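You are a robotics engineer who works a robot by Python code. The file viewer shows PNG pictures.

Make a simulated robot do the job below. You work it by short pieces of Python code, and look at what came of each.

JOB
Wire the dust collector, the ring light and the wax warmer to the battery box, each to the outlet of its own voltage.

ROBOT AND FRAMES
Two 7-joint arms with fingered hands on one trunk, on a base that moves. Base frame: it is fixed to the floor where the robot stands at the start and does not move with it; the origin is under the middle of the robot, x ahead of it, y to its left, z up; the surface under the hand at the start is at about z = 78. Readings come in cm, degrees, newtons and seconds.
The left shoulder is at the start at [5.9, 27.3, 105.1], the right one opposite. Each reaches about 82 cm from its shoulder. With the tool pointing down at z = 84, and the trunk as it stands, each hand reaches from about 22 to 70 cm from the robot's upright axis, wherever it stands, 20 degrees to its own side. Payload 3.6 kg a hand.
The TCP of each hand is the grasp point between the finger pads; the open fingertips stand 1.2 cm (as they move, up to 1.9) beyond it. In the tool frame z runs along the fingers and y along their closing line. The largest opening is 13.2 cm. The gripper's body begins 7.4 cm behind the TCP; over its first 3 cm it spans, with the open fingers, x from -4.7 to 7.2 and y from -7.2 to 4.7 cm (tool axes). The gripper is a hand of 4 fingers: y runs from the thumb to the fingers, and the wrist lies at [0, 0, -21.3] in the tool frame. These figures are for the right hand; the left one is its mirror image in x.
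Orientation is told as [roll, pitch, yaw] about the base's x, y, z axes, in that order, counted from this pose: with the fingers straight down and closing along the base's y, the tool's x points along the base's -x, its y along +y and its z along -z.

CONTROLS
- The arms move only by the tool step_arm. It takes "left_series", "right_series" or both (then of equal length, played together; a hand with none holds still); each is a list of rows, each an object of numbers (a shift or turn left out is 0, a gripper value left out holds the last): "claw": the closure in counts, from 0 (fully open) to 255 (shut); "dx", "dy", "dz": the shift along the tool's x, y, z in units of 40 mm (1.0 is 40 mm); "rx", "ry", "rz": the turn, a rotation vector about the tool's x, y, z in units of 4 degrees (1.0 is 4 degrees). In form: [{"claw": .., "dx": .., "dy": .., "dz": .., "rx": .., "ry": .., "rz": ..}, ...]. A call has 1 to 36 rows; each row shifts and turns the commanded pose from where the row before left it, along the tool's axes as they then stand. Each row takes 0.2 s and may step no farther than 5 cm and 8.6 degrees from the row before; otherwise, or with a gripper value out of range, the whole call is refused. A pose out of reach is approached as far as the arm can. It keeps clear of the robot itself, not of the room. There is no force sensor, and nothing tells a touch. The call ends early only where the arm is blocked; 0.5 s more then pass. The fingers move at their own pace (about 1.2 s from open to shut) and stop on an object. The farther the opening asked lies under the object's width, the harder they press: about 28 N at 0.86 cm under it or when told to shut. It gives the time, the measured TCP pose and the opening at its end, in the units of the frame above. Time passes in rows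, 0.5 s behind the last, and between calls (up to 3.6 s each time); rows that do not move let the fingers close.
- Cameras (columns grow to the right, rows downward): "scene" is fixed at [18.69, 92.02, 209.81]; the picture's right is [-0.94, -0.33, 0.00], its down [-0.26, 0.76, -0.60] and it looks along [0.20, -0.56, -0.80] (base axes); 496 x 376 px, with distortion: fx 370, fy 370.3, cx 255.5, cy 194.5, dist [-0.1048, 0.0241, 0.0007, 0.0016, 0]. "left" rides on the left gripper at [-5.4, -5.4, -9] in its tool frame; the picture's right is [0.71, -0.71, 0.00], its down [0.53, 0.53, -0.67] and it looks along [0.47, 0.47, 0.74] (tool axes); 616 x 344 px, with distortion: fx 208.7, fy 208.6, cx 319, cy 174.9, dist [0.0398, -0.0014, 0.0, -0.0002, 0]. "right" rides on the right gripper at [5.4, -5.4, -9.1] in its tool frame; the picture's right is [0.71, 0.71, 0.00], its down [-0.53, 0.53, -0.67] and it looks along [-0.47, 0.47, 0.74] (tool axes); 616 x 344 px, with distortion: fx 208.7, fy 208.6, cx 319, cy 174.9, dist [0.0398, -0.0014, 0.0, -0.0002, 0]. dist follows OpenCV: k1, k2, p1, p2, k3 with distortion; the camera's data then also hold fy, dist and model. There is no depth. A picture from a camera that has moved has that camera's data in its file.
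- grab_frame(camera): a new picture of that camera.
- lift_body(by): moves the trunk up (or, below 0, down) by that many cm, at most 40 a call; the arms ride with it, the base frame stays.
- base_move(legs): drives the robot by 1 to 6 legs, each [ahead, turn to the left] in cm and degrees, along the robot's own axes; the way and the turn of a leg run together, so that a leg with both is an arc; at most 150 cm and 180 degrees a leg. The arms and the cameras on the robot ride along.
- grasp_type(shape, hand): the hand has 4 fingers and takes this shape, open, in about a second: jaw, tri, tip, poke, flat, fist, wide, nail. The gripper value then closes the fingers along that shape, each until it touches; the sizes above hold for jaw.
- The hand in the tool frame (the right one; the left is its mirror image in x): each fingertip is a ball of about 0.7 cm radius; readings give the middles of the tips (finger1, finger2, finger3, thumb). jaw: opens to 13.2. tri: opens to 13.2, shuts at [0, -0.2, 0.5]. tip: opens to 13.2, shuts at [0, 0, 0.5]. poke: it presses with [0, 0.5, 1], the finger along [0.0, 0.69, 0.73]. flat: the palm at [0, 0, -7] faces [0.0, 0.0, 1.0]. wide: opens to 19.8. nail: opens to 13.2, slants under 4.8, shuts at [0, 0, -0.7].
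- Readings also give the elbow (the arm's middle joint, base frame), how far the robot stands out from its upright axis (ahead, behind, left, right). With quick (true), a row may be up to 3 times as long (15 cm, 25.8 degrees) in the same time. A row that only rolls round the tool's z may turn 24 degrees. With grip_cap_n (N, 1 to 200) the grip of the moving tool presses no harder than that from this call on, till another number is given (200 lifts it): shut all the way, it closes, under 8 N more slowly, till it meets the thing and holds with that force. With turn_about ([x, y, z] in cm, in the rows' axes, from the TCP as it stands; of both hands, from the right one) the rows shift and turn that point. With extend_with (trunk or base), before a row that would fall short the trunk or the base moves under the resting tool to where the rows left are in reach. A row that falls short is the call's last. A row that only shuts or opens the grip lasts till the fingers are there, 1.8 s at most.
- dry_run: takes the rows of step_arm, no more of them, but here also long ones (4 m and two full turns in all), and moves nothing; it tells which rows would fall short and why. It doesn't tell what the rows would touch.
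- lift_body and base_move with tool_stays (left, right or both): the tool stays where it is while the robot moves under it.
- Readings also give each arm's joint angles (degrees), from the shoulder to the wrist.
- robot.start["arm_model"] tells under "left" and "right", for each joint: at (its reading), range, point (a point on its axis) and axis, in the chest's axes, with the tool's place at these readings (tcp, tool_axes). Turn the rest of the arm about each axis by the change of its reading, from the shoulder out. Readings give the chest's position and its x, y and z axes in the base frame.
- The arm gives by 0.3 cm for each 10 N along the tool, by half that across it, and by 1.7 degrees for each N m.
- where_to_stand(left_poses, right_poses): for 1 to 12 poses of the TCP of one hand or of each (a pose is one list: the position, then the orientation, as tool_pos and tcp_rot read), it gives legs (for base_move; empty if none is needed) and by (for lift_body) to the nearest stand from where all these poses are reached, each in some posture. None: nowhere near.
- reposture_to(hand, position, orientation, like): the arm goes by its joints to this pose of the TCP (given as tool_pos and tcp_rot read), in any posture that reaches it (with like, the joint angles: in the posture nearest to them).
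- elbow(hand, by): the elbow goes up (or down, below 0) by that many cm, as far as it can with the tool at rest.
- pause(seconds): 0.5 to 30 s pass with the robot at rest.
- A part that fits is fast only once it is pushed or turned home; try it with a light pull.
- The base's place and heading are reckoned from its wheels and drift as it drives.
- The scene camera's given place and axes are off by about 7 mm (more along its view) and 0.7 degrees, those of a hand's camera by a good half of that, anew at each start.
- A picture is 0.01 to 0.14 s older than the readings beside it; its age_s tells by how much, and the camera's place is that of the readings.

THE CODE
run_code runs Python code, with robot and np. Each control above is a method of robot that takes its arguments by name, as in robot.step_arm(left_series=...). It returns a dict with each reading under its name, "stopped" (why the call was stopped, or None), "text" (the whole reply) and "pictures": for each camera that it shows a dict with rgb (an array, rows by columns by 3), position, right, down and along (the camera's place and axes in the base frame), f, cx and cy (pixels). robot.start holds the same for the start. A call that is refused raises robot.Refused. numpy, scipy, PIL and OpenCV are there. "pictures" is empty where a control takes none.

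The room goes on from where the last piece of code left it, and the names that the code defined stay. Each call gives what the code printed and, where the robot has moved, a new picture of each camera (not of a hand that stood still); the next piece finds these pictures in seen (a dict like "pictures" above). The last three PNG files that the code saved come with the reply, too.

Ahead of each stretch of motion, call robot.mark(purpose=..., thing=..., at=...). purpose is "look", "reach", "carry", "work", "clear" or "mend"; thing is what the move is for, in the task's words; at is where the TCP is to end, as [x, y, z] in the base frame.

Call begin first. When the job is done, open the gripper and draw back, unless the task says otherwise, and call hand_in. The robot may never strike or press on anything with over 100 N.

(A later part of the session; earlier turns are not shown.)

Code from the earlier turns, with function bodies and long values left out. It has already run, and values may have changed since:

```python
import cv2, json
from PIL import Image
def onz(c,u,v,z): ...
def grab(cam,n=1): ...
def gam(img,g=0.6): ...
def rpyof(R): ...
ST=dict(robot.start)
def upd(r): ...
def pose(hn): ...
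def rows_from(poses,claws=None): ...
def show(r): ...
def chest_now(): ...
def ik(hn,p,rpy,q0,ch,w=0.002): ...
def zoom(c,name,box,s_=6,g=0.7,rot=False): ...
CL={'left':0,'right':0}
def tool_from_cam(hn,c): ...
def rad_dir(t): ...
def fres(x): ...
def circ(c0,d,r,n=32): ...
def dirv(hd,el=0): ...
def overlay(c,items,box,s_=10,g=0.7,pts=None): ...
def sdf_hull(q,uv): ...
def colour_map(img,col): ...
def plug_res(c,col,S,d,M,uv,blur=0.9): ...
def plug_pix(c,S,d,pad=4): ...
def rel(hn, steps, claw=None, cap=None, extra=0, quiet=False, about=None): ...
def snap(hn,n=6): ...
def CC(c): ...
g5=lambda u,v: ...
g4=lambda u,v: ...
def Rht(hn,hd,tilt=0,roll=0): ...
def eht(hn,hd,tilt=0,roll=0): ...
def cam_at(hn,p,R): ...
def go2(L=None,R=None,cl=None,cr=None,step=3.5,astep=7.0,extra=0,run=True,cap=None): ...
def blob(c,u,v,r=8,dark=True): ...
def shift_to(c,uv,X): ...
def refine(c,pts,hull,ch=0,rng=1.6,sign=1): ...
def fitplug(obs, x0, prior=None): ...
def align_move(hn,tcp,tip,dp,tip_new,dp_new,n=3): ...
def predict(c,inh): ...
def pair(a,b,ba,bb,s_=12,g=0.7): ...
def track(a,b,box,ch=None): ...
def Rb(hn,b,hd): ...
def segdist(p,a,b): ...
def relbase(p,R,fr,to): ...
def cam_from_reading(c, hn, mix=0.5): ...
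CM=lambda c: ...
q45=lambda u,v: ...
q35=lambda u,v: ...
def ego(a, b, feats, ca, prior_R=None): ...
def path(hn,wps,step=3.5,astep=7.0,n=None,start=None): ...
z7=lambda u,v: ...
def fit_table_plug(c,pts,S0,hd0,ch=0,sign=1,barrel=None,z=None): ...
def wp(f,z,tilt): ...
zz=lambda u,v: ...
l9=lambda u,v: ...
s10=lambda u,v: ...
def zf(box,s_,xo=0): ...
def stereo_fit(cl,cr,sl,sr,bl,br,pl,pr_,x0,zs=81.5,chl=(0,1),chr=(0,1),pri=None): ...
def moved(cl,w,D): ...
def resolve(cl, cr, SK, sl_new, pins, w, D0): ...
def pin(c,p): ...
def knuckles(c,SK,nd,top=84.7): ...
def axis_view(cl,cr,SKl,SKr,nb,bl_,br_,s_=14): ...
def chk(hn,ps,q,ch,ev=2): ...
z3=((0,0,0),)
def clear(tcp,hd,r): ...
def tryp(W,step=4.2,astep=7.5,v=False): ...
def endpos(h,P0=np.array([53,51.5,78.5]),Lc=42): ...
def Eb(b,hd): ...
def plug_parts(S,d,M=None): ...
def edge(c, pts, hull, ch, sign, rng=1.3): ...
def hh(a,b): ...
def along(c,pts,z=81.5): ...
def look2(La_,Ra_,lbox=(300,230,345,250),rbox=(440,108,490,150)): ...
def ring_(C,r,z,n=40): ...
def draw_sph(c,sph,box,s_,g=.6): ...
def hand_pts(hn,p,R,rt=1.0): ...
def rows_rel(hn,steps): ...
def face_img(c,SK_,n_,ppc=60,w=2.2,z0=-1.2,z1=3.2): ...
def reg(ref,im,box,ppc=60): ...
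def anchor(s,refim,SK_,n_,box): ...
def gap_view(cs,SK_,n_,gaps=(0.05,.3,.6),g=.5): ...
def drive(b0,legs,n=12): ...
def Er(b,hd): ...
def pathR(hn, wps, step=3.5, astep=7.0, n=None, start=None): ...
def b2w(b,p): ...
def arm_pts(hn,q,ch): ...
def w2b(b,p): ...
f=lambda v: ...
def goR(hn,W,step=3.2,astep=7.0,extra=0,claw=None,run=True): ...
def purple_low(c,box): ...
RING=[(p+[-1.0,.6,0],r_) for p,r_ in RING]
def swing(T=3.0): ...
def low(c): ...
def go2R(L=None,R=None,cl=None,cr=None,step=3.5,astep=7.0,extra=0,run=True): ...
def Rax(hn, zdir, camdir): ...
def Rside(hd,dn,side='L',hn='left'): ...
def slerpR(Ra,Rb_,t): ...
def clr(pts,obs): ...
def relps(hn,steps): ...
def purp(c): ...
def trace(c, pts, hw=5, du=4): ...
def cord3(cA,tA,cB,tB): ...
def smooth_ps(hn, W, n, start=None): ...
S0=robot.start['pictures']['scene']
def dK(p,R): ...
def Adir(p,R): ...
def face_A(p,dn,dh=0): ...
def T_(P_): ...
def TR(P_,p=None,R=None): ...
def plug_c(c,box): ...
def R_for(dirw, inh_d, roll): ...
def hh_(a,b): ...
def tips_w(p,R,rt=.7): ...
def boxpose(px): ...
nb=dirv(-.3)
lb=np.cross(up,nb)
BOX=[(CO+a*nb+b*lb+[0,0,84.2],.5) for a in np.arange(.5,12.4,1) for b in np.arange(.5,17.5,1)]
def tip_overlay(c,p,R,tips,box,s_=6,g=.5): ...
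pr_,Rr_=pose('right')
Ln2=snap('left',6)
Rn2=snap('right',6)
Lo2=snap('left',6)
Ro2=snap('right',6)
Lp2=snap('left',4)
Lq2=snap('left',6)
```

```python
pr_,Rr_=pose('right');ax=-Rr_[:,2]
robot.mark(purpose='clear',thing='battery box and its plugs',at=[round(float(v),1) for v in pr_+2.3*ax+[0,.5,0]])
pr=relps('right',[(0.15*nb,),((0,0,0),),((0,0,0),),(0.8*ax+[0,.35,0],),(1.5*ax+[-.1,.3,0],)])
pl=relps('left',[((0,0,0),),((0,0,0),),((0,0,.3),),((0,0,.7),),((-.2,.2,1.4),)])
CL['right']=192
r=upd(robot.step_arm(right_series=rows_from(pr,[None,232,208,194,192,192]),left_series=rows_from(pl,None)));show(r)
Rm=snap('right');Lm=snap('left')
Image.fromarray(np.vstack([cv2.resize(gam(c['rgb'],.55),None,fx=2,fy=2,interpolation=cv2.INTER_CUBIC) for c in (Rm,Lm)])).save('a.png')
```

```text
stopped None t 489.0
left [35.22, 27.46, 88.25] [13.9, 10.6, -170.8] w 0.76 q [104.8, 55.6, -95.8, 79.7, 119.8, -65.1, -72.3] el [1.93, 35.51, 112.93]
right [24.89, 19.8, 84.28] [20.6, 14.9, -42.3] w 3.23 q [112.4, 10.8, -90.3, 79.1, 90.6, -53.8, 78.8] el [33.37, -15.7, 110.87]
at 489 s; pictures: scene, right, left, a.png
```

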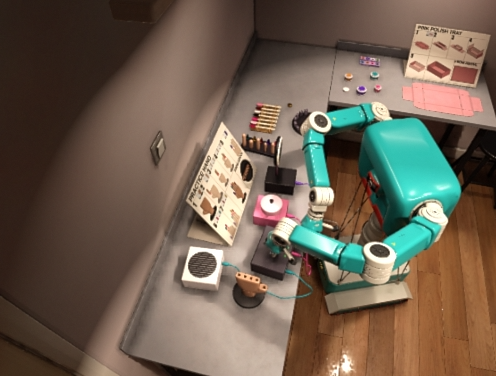

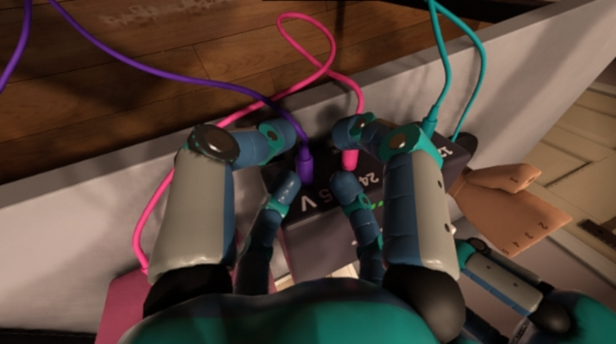

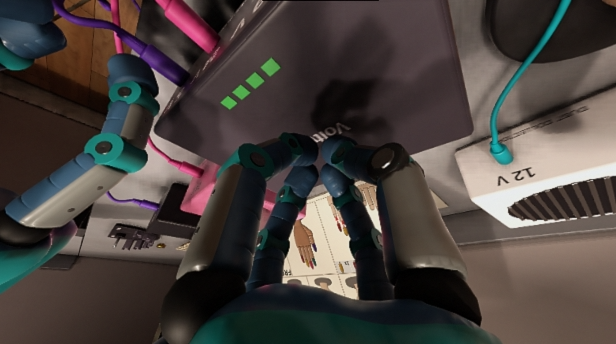

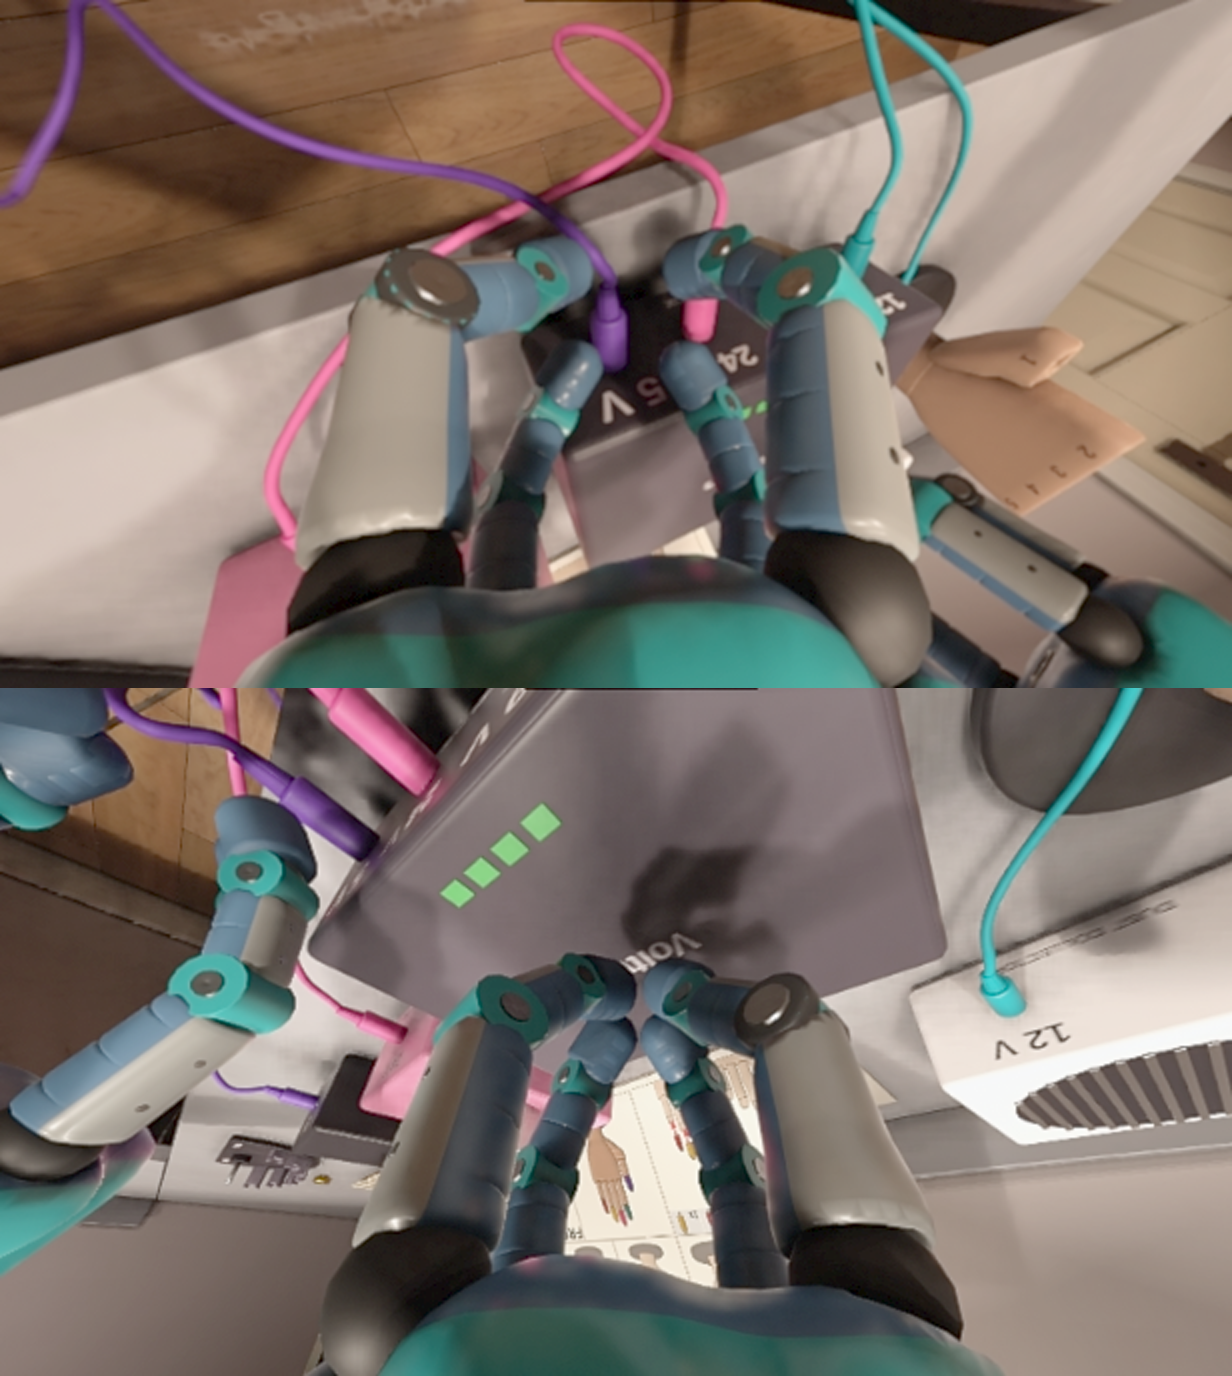

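```python
Rm=snap('right',10);Lm=snap('left',10)
zoom(Rm,'a.png',(230,75,350,195),9,.45);zoom(Lm,'b.png',(0,0,160,90),7,.45)
cl_,cr_=CM(Lm),CM(Rm);pr_,Rr_=pose('right')
print([np.round(TR(pr_+Rr_@t),2) for t in Rm['tips']])
tB=np.array([(55,4,0),(62,14,0),(72,21,0),(90,24,0),(105,24,0),(118,29,0),(130,40,0)],float)
tA=np.array([(304,140,0),(300,133,0),(295,126,0),(288,118,0),(280,110,0),(270,102,0),(260,96,0),(245,90,0)],float)
for P_ in cord3(cr_,tA,cl_,tB): print(np.round(P_,1),TR(P_))
```

```text
[array([-1.61,  1.58,  0.52]), array([1.67, 1.54, 0.56]), array([ 1.67, -1.65,  0.48]), array([-1.65, -1.63,  0.56])]
[25.2 20.2 81.5] [ 0.15 -0.78  2.67]
[24.  19.7 82.4] [-0.99 -0.89  1.65]
at 490 s; pictures: a.png, b.png
```

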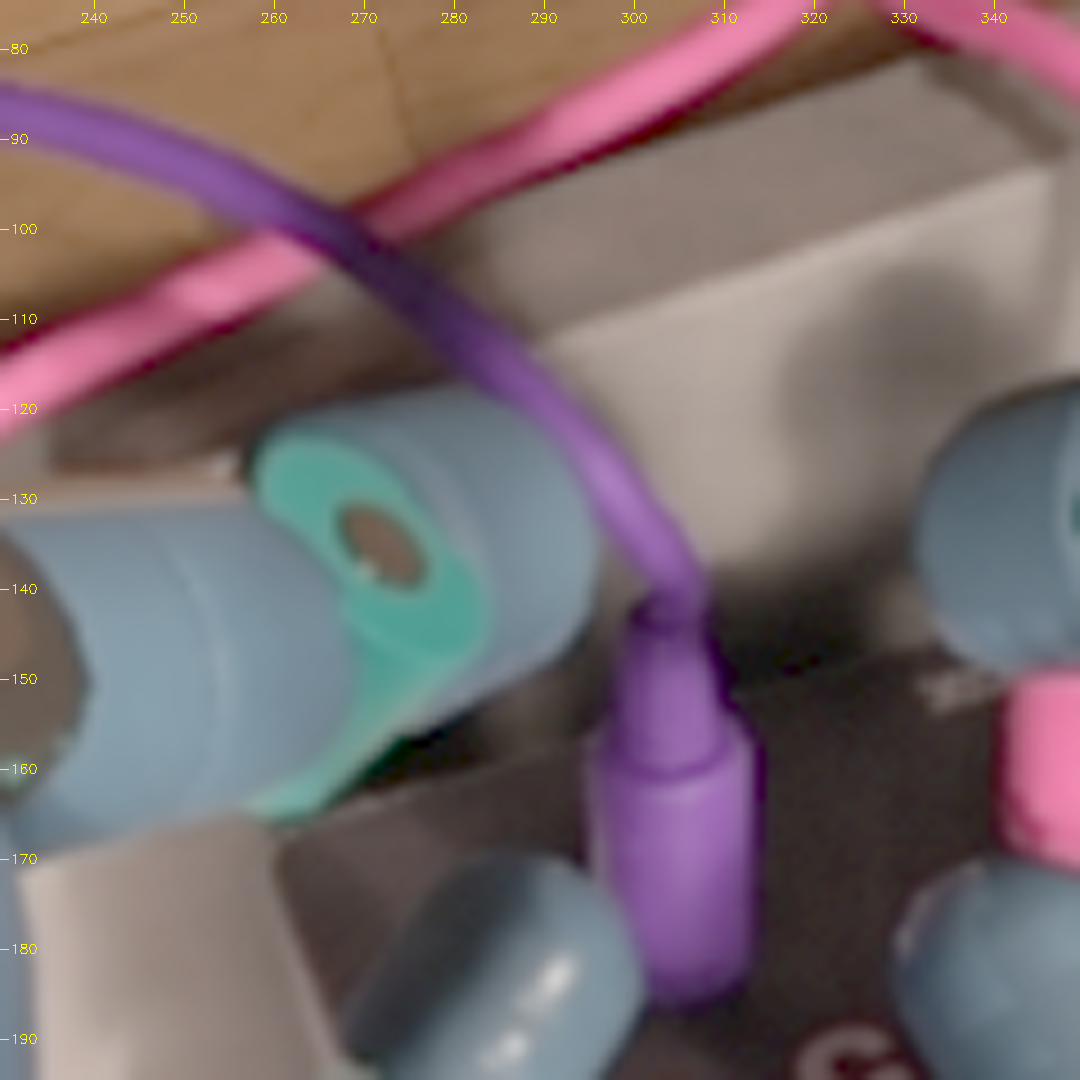

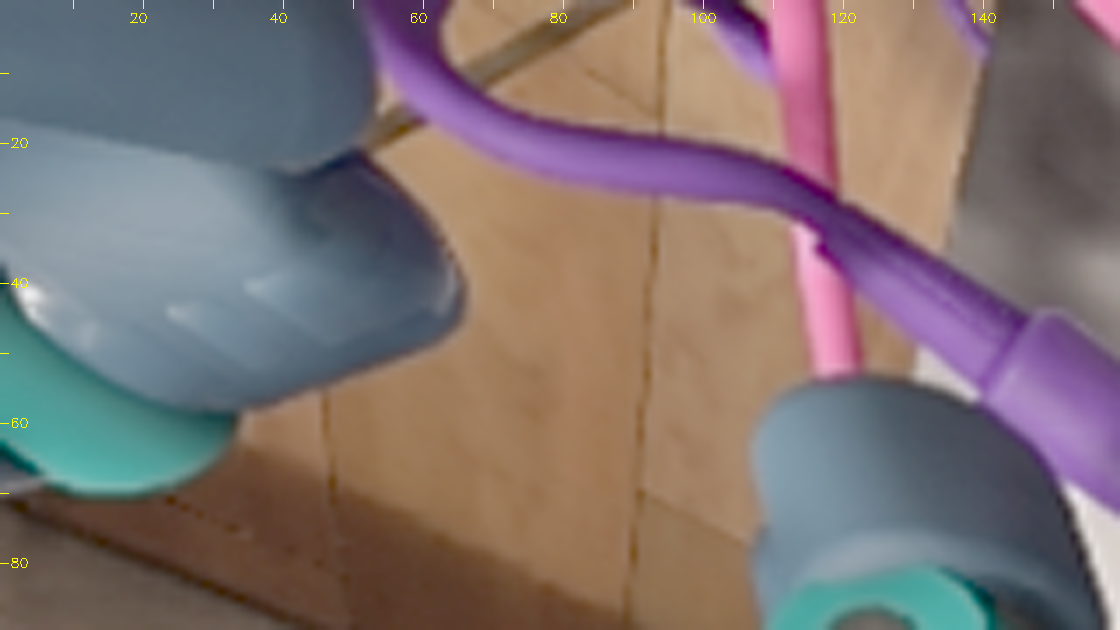

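```python
ch=chest_now();qL=np.array(ST['left_joint angles']);qR=np.array(ST['right_joint angles'])
pl_,Rl_=pose('left');pr_,Rr_=pose('right')
RfR=Rb('right',(-.1,-.25,1),5);RfL=Rb('left',(-.25,.1,1),-20)
WR=[(pr_+[-.5,-2.2,5.5],Rr_),(np.array([24,6,96.]),slerpR(Rr_,RfR,.6)),(np.array([24,-1,98.]),RfR)]
WL=[(pl_+[-1.5,.8,5.],Rl_),(np.array([28,29.5,97.]),slerpR(Rl_,RfL,.6)),(np.array([22,30,98.5]),RfL)]
n=12;pl=pathR('left',WL,n=n);pr=pathR('right',WR,n=n)
cr=[192,192,192,180,160,135,110,85,60,35,10,0,0];cl=[240,240,235,215,190,160,130,100,70,40,15,0,0]
q1,q2=qL.copy(),qR.copy()
for i,((p,R),(pp,RR)) in enumerate(zip(pl,pr)):
    q1,e1,el1=ik('left',p,rpyof(R),q1,ch);q2,e2,el2=ik('right',pp,rpyof(RR),q2,ch)
    a=arm_pts('left',q1,ch)[:11]+hand_pts('left',p,R,rt=.7+6.6*(1-cl[i]/255));b=arm_pts('right',q2,ch)[:11]+hand_pts('right',pp,RR,rt=.7+6.6*(1-cr[i]/255))
    print(i,np.round(p,1),np.round(pp,1),e1,e2,'ring %.1f box %.1f %.1f mutual %.1f'%(hh_(b,RING),hh_(a,BOX),hh_(b,BOX),hh_(a,b)))
kw=dict(left_series=rows_from(pl,cl),right_series=rows_from(pr,cr));d=robot.dry_run(**kw);print(d['text'][:200])
```

```text
0 [35.2 27.5 88.2] [24.9 19.8 84.3] 0.0 0.0 ring 6.6 box 2.2 1.2 mutual 5.0
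1 [35.1 27.6 89.2] [24.8 19.5 85.6] 0.0 0.0 ring 6.9 box 3.2 1.8 mutual 5.4
2 [34.8 27.8 90.9] [24.5 18.7 88. ] 0.0 0.0 ring 7.7 box 4.8 3.3 mutual 6.1
3 [34.1 28.1 92.5] [24.4 17.4 90.1] 0.0 0.0 ring 8.7 box 6.3 5.1 mutual 6.9
4 [33.2 28.4 93.9] [24.2 15.5 91.7] 0.0 0.0 ring 9.8 box 7.6 7.0 mutual 7.5
5 [31.9 28.8 95. ] [24.1 13.3 93. ] 0.0 0.0 ring 10.8 box 8.5 9.1 mutual 8.5
6 [30.4 29.1 95.9] [24.1 11.1 94. ] 0.0 0.0 ring 11.7 box 9.3 10.5 mutual 9.7
7 [28.9 29.4 96.7] [24.   8.8 95. ] 0.0 0.0 ring 12.6 box 10.1 12.1 mutual 10.8
8 [27.2 29.6 97.3] [24.   6.4 95.8] 0.0 0.0 ring 13.5 box 11.1 13.7 mutual 12.2
9 [25.6 29.8 97.8] [24.   4.1 96.7] 0.0 0.0 ring 13.3 box 12.4 15.4 mutual 13.7
10 [23.9 29.9 98.2] [24.   1.7 97.4] 0.0 0.0 ring 12.7 box 13.7 17.1 mutual 15.4
11 [22.6 30.  98.4] [24.  -0.1 97.8] 0.0 0.0 ring 12.6 box 14.0 18.4 mutual 16.9
12 [22.  30.  98.5] [24. -1. 98.] 0.0 0.0 ring 12.7 box 14.1 19.0 mutual 17.9
every row is in reach
left fingertips at the last pose, as now bent (base frame): [[21.2, 29.6, 97.8], [22.6, 29.1, 98.2], [23.0, 30.5, 98.1], [21.7, 31.0, 97.7]]
right fingertips at the last pose, as
at 490 s; pictures: scene
```

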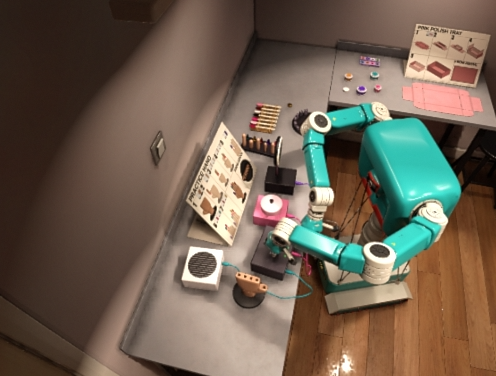

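```python
Lk=snap('left',16)
def crop(c,box,s_,g=.55): return cv2.resize(gam(c['rgb'],g)[box[1]:box[3],box[0]:box[2]],None,fx=s_,fy=s_,interpolation=cv2.INTER_CUBIC)
Image.fromarray(np.vstack([np.hstack([crop(Lk,(475,125,535,185),10,.9),crop(Lk,(160,140,220,200),10)]),np.hstack([crop(Lk,(115,175,175,235),10,.45),crop(Lk,(165,30,225,90),10)])])).save('a.png')
robot.mark(purpose='clear',thing='the wired devices and the battery box',at=[24,-1,98])
r=upd(robot.step_arm(**kw));show(r);CL.update(left=0,right=0)
Lz=snap('left',12);Rz=snap('right',12);Sz=grab('scene',12)
Image.fromarray(np.vstack([cv2.resize(gam(c['rgb'],.6),None,fx=2,fy=2,interpolation=cv2.INTER_CUBIC) for c in (Rz,Lz)])).save('b.png')
Image.fromarray(np.hstack([crop(S0,(170,85,340,320),4,.8),crop(Sz,(170,85,340,320),4,.8)])).save('c.png')
```

```text
stopped None t 492.6
left [22.12, 30.12, 98.35] [11.3, 10.3, -154.1] w 13.11 q [117.7, 81.1, -95.8, 106.4, 117.1, -73.6, -48.2] el [-11.4, 38.18, 118.43]
right [24.22, -1.16, 98.05] [14.4, 4.3, -39.6] w 13.19 q [124.9, 43.2, -80.1, 118.1, 108.4, -72.2, 80.6] el [37.14, -30.42, 122.46]
at 493 s; pictures: scene, right, left, a.png, b.png, c.png
```

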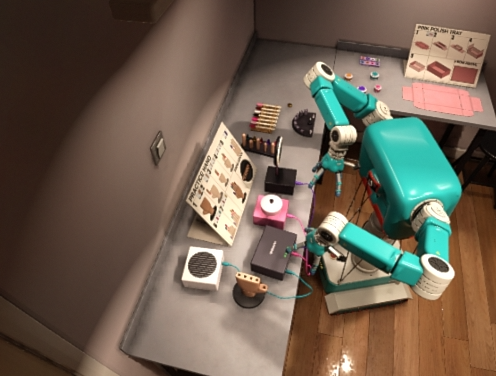

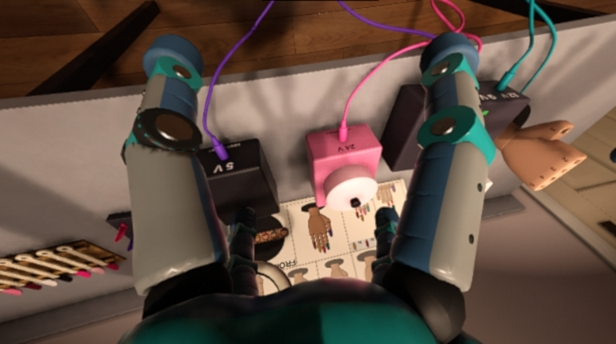

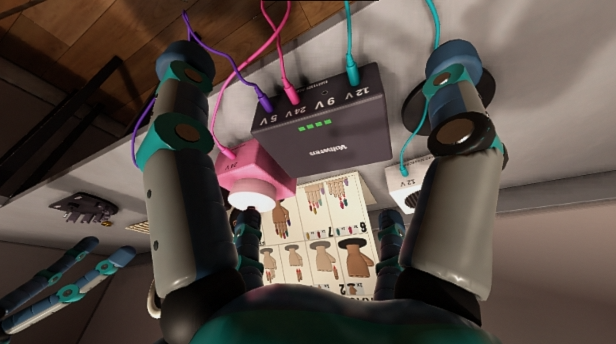

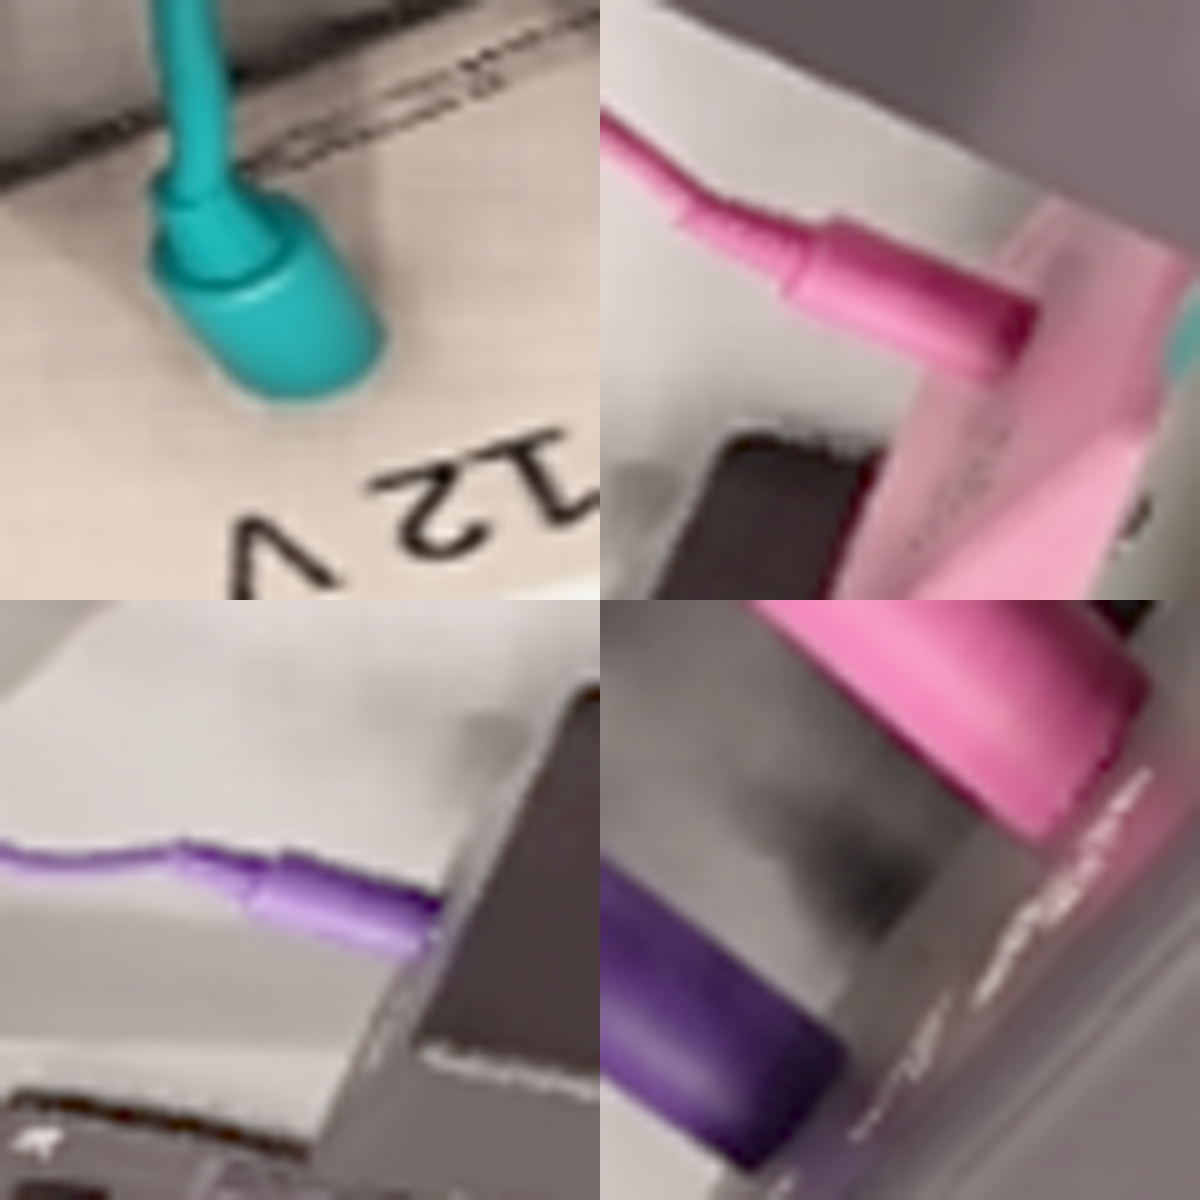

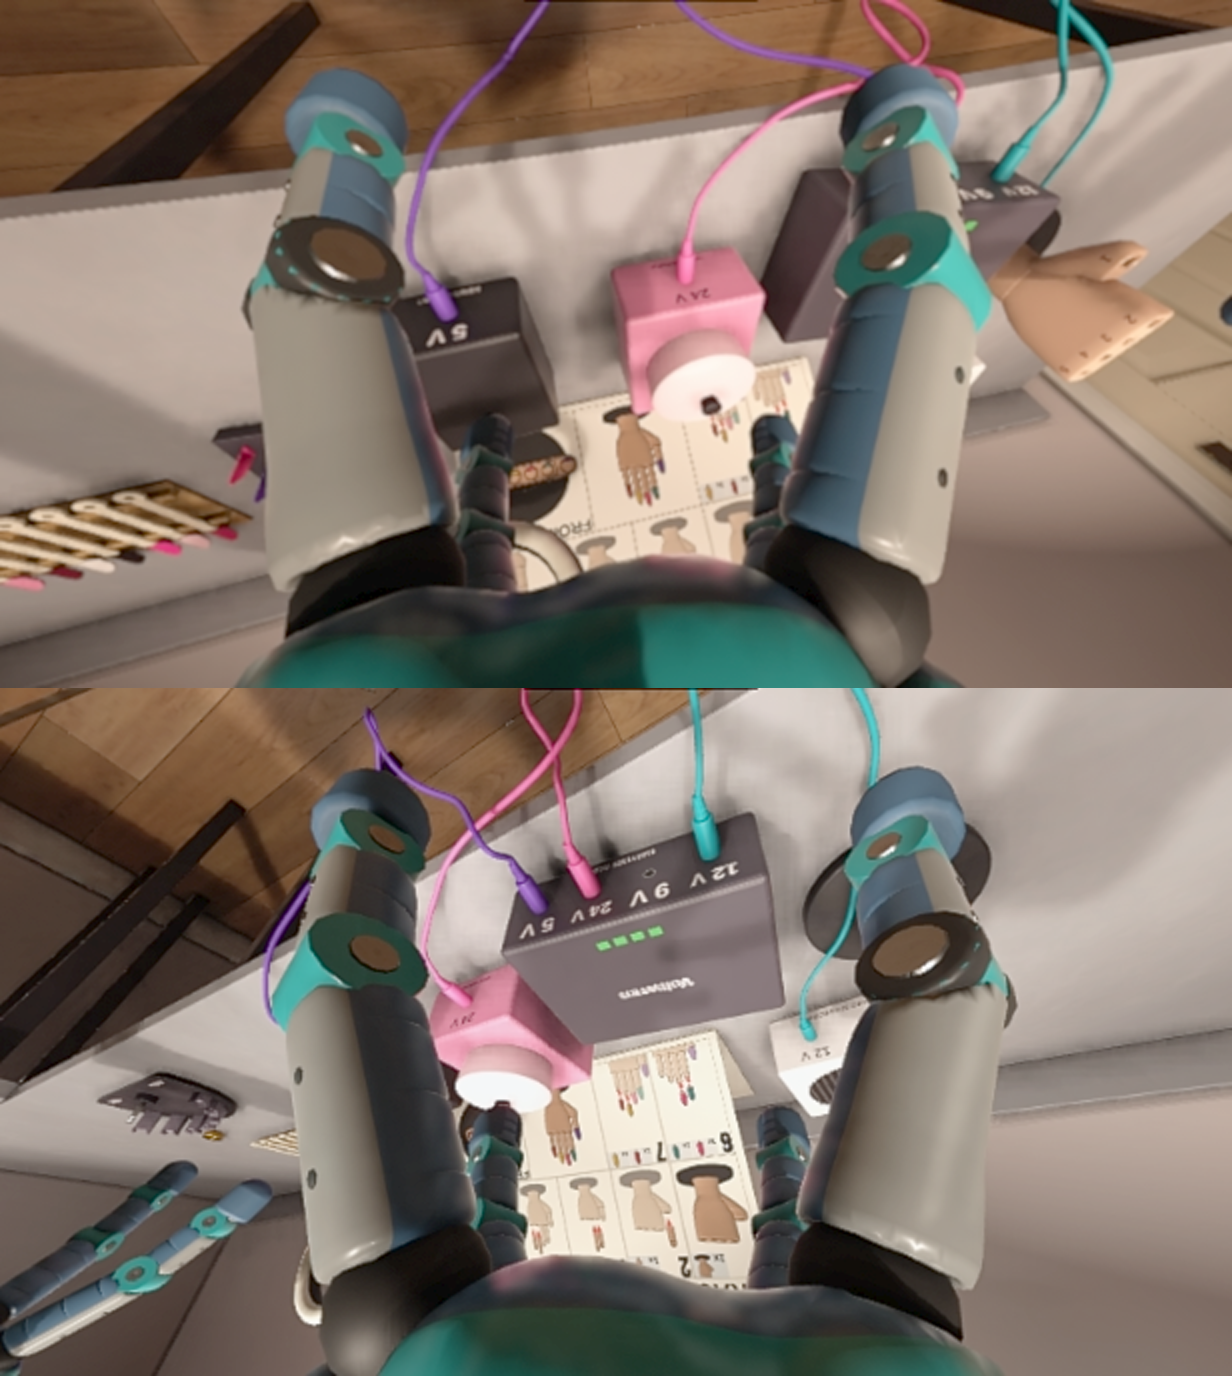

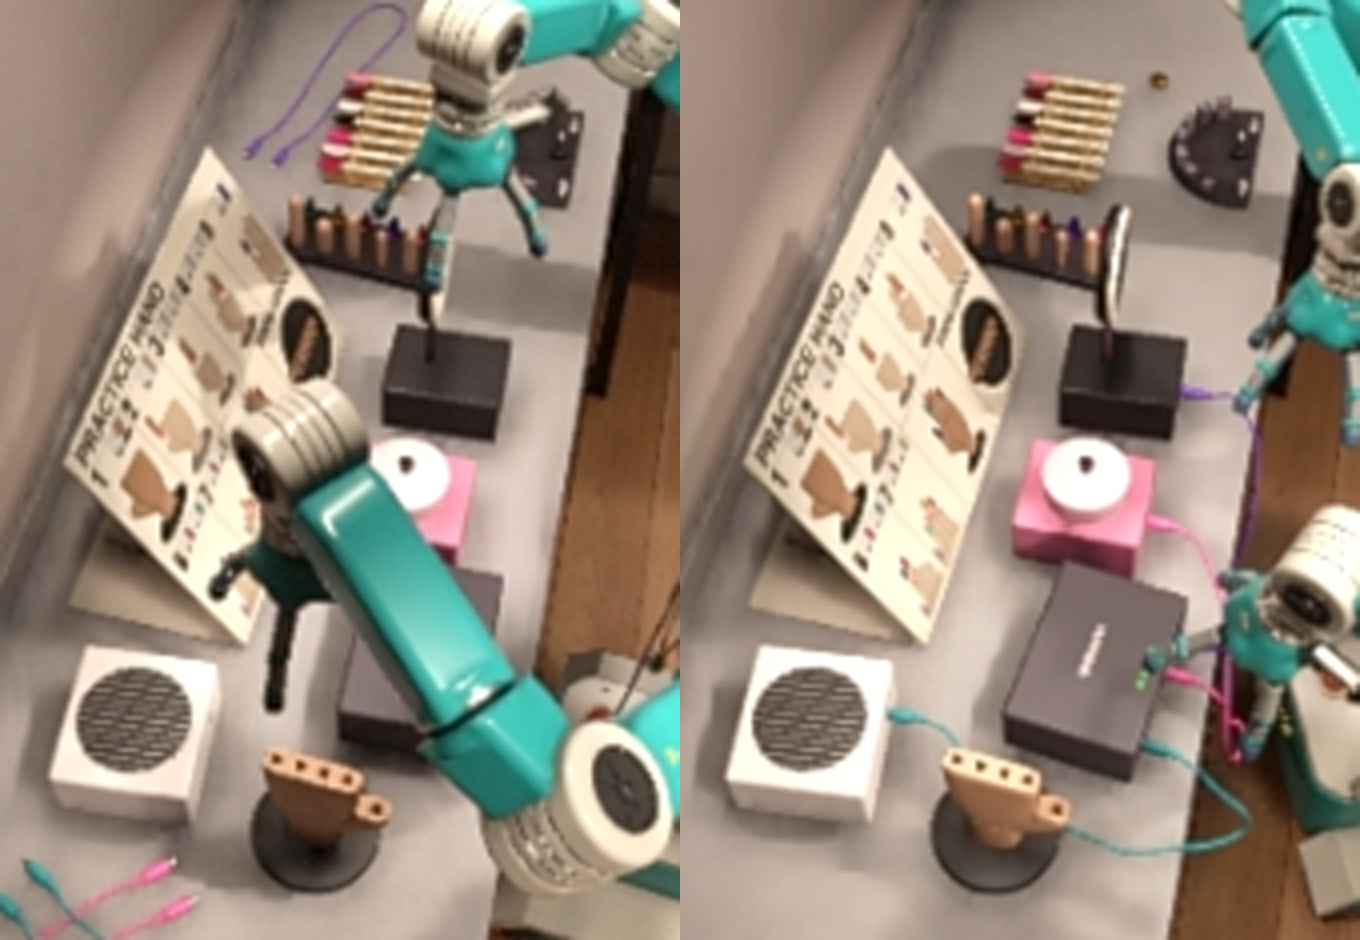

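```python
cz=CM(Lz);H9=onz(cz,324.6,92.6,81.45);print(H9)
items=[(H9+k*4.03*lb-2.25*nb,nb) for k in (-2,-1,1)]
Image.fromarray(overlay(cz,[],(245,45,375,130),9,.55)).save('a.png')
Image.fromarray(overlay(cz,items,(245,45,375,130),9,.55,[H9])).save('b.png')
zoom(Rz,'c.png',(195,110,375,190),7,.5)
```

```text
[29.15 28.19 81.45]
at 493 s; pictures: a.png, b.png, c.png
```

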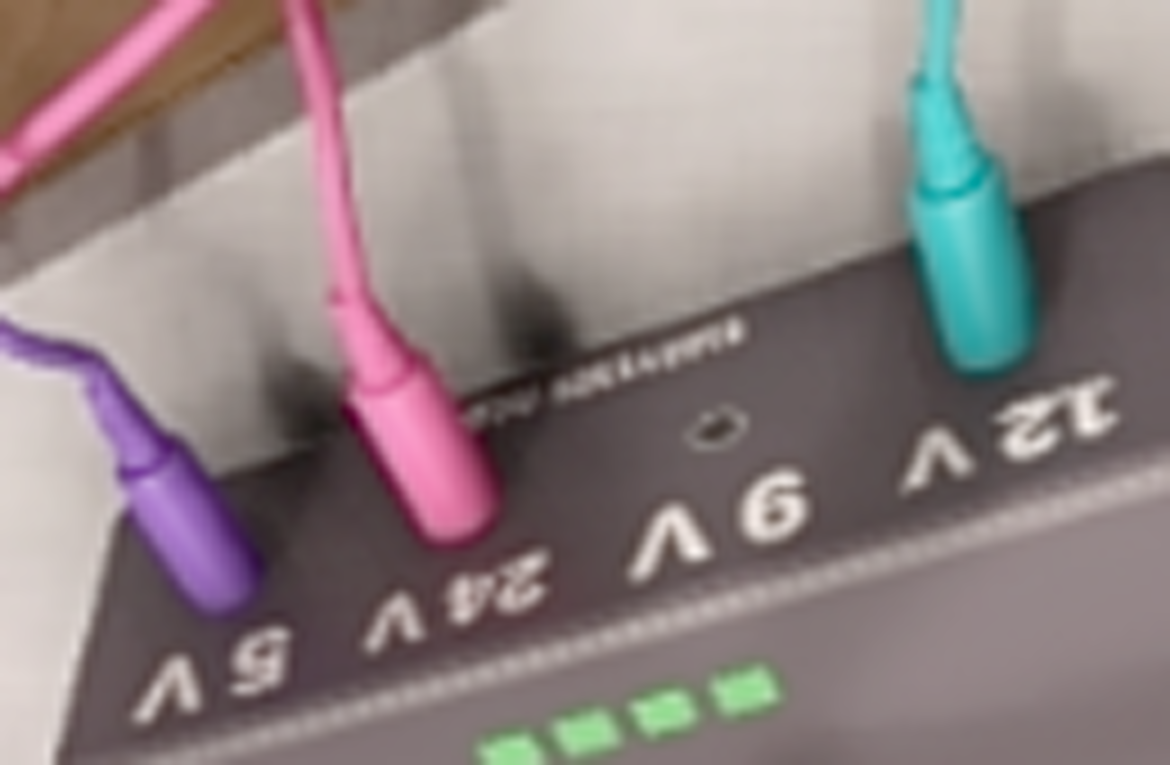

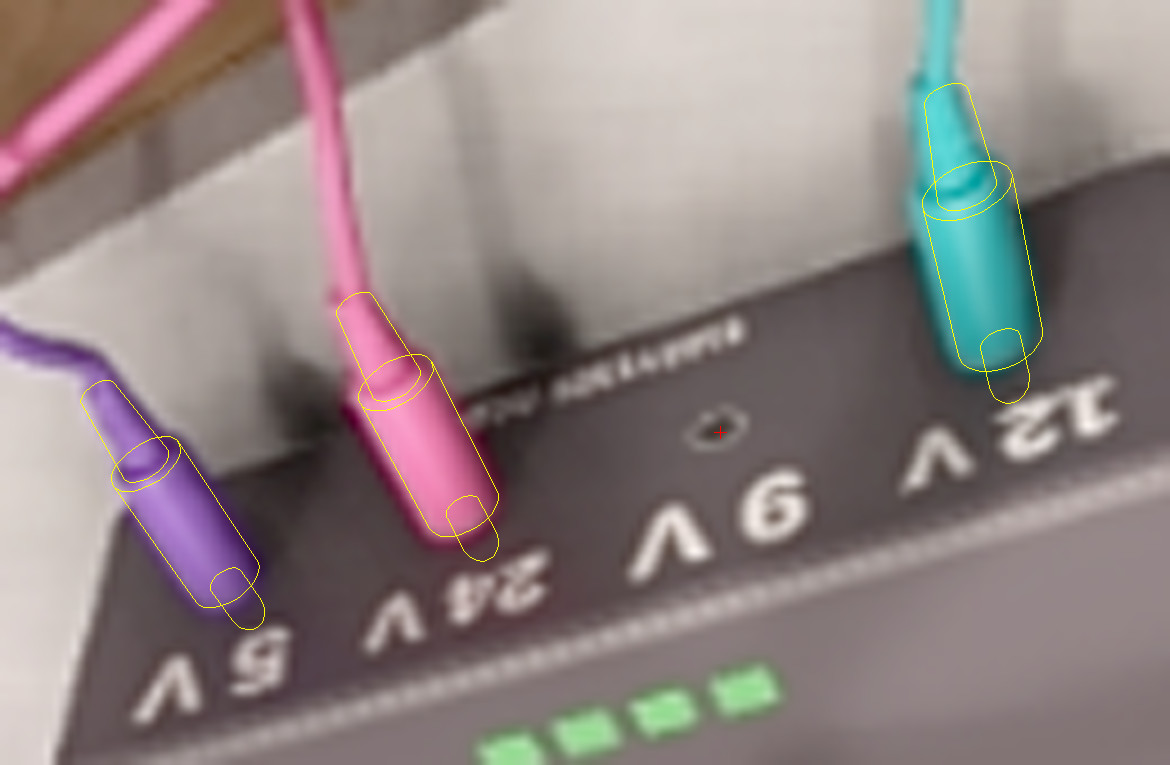

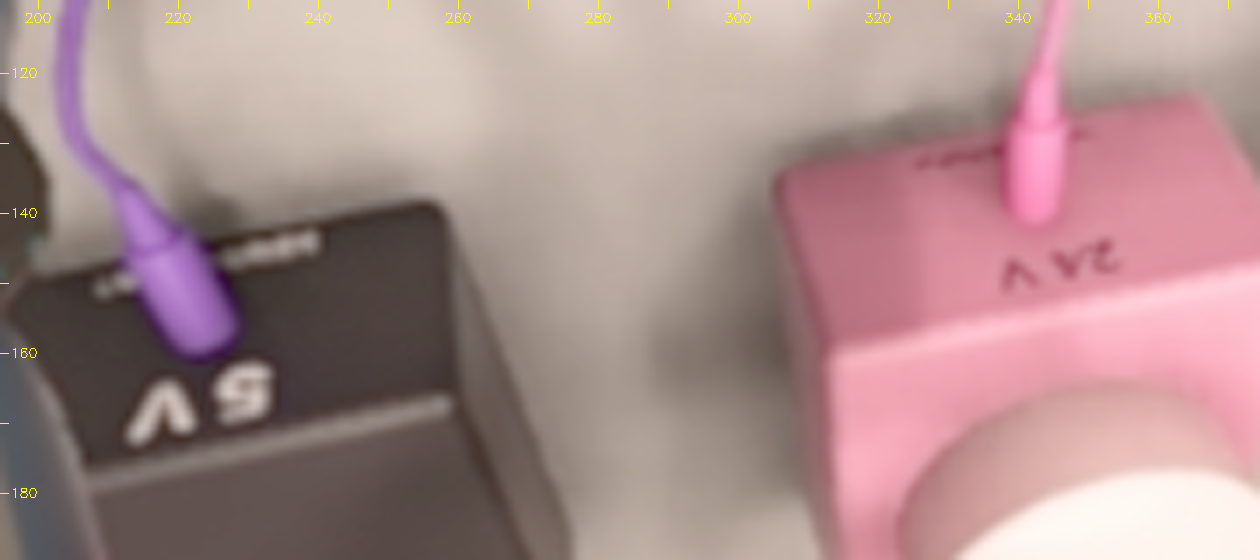

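Request:
hand_in()

```text
Handed in.
```

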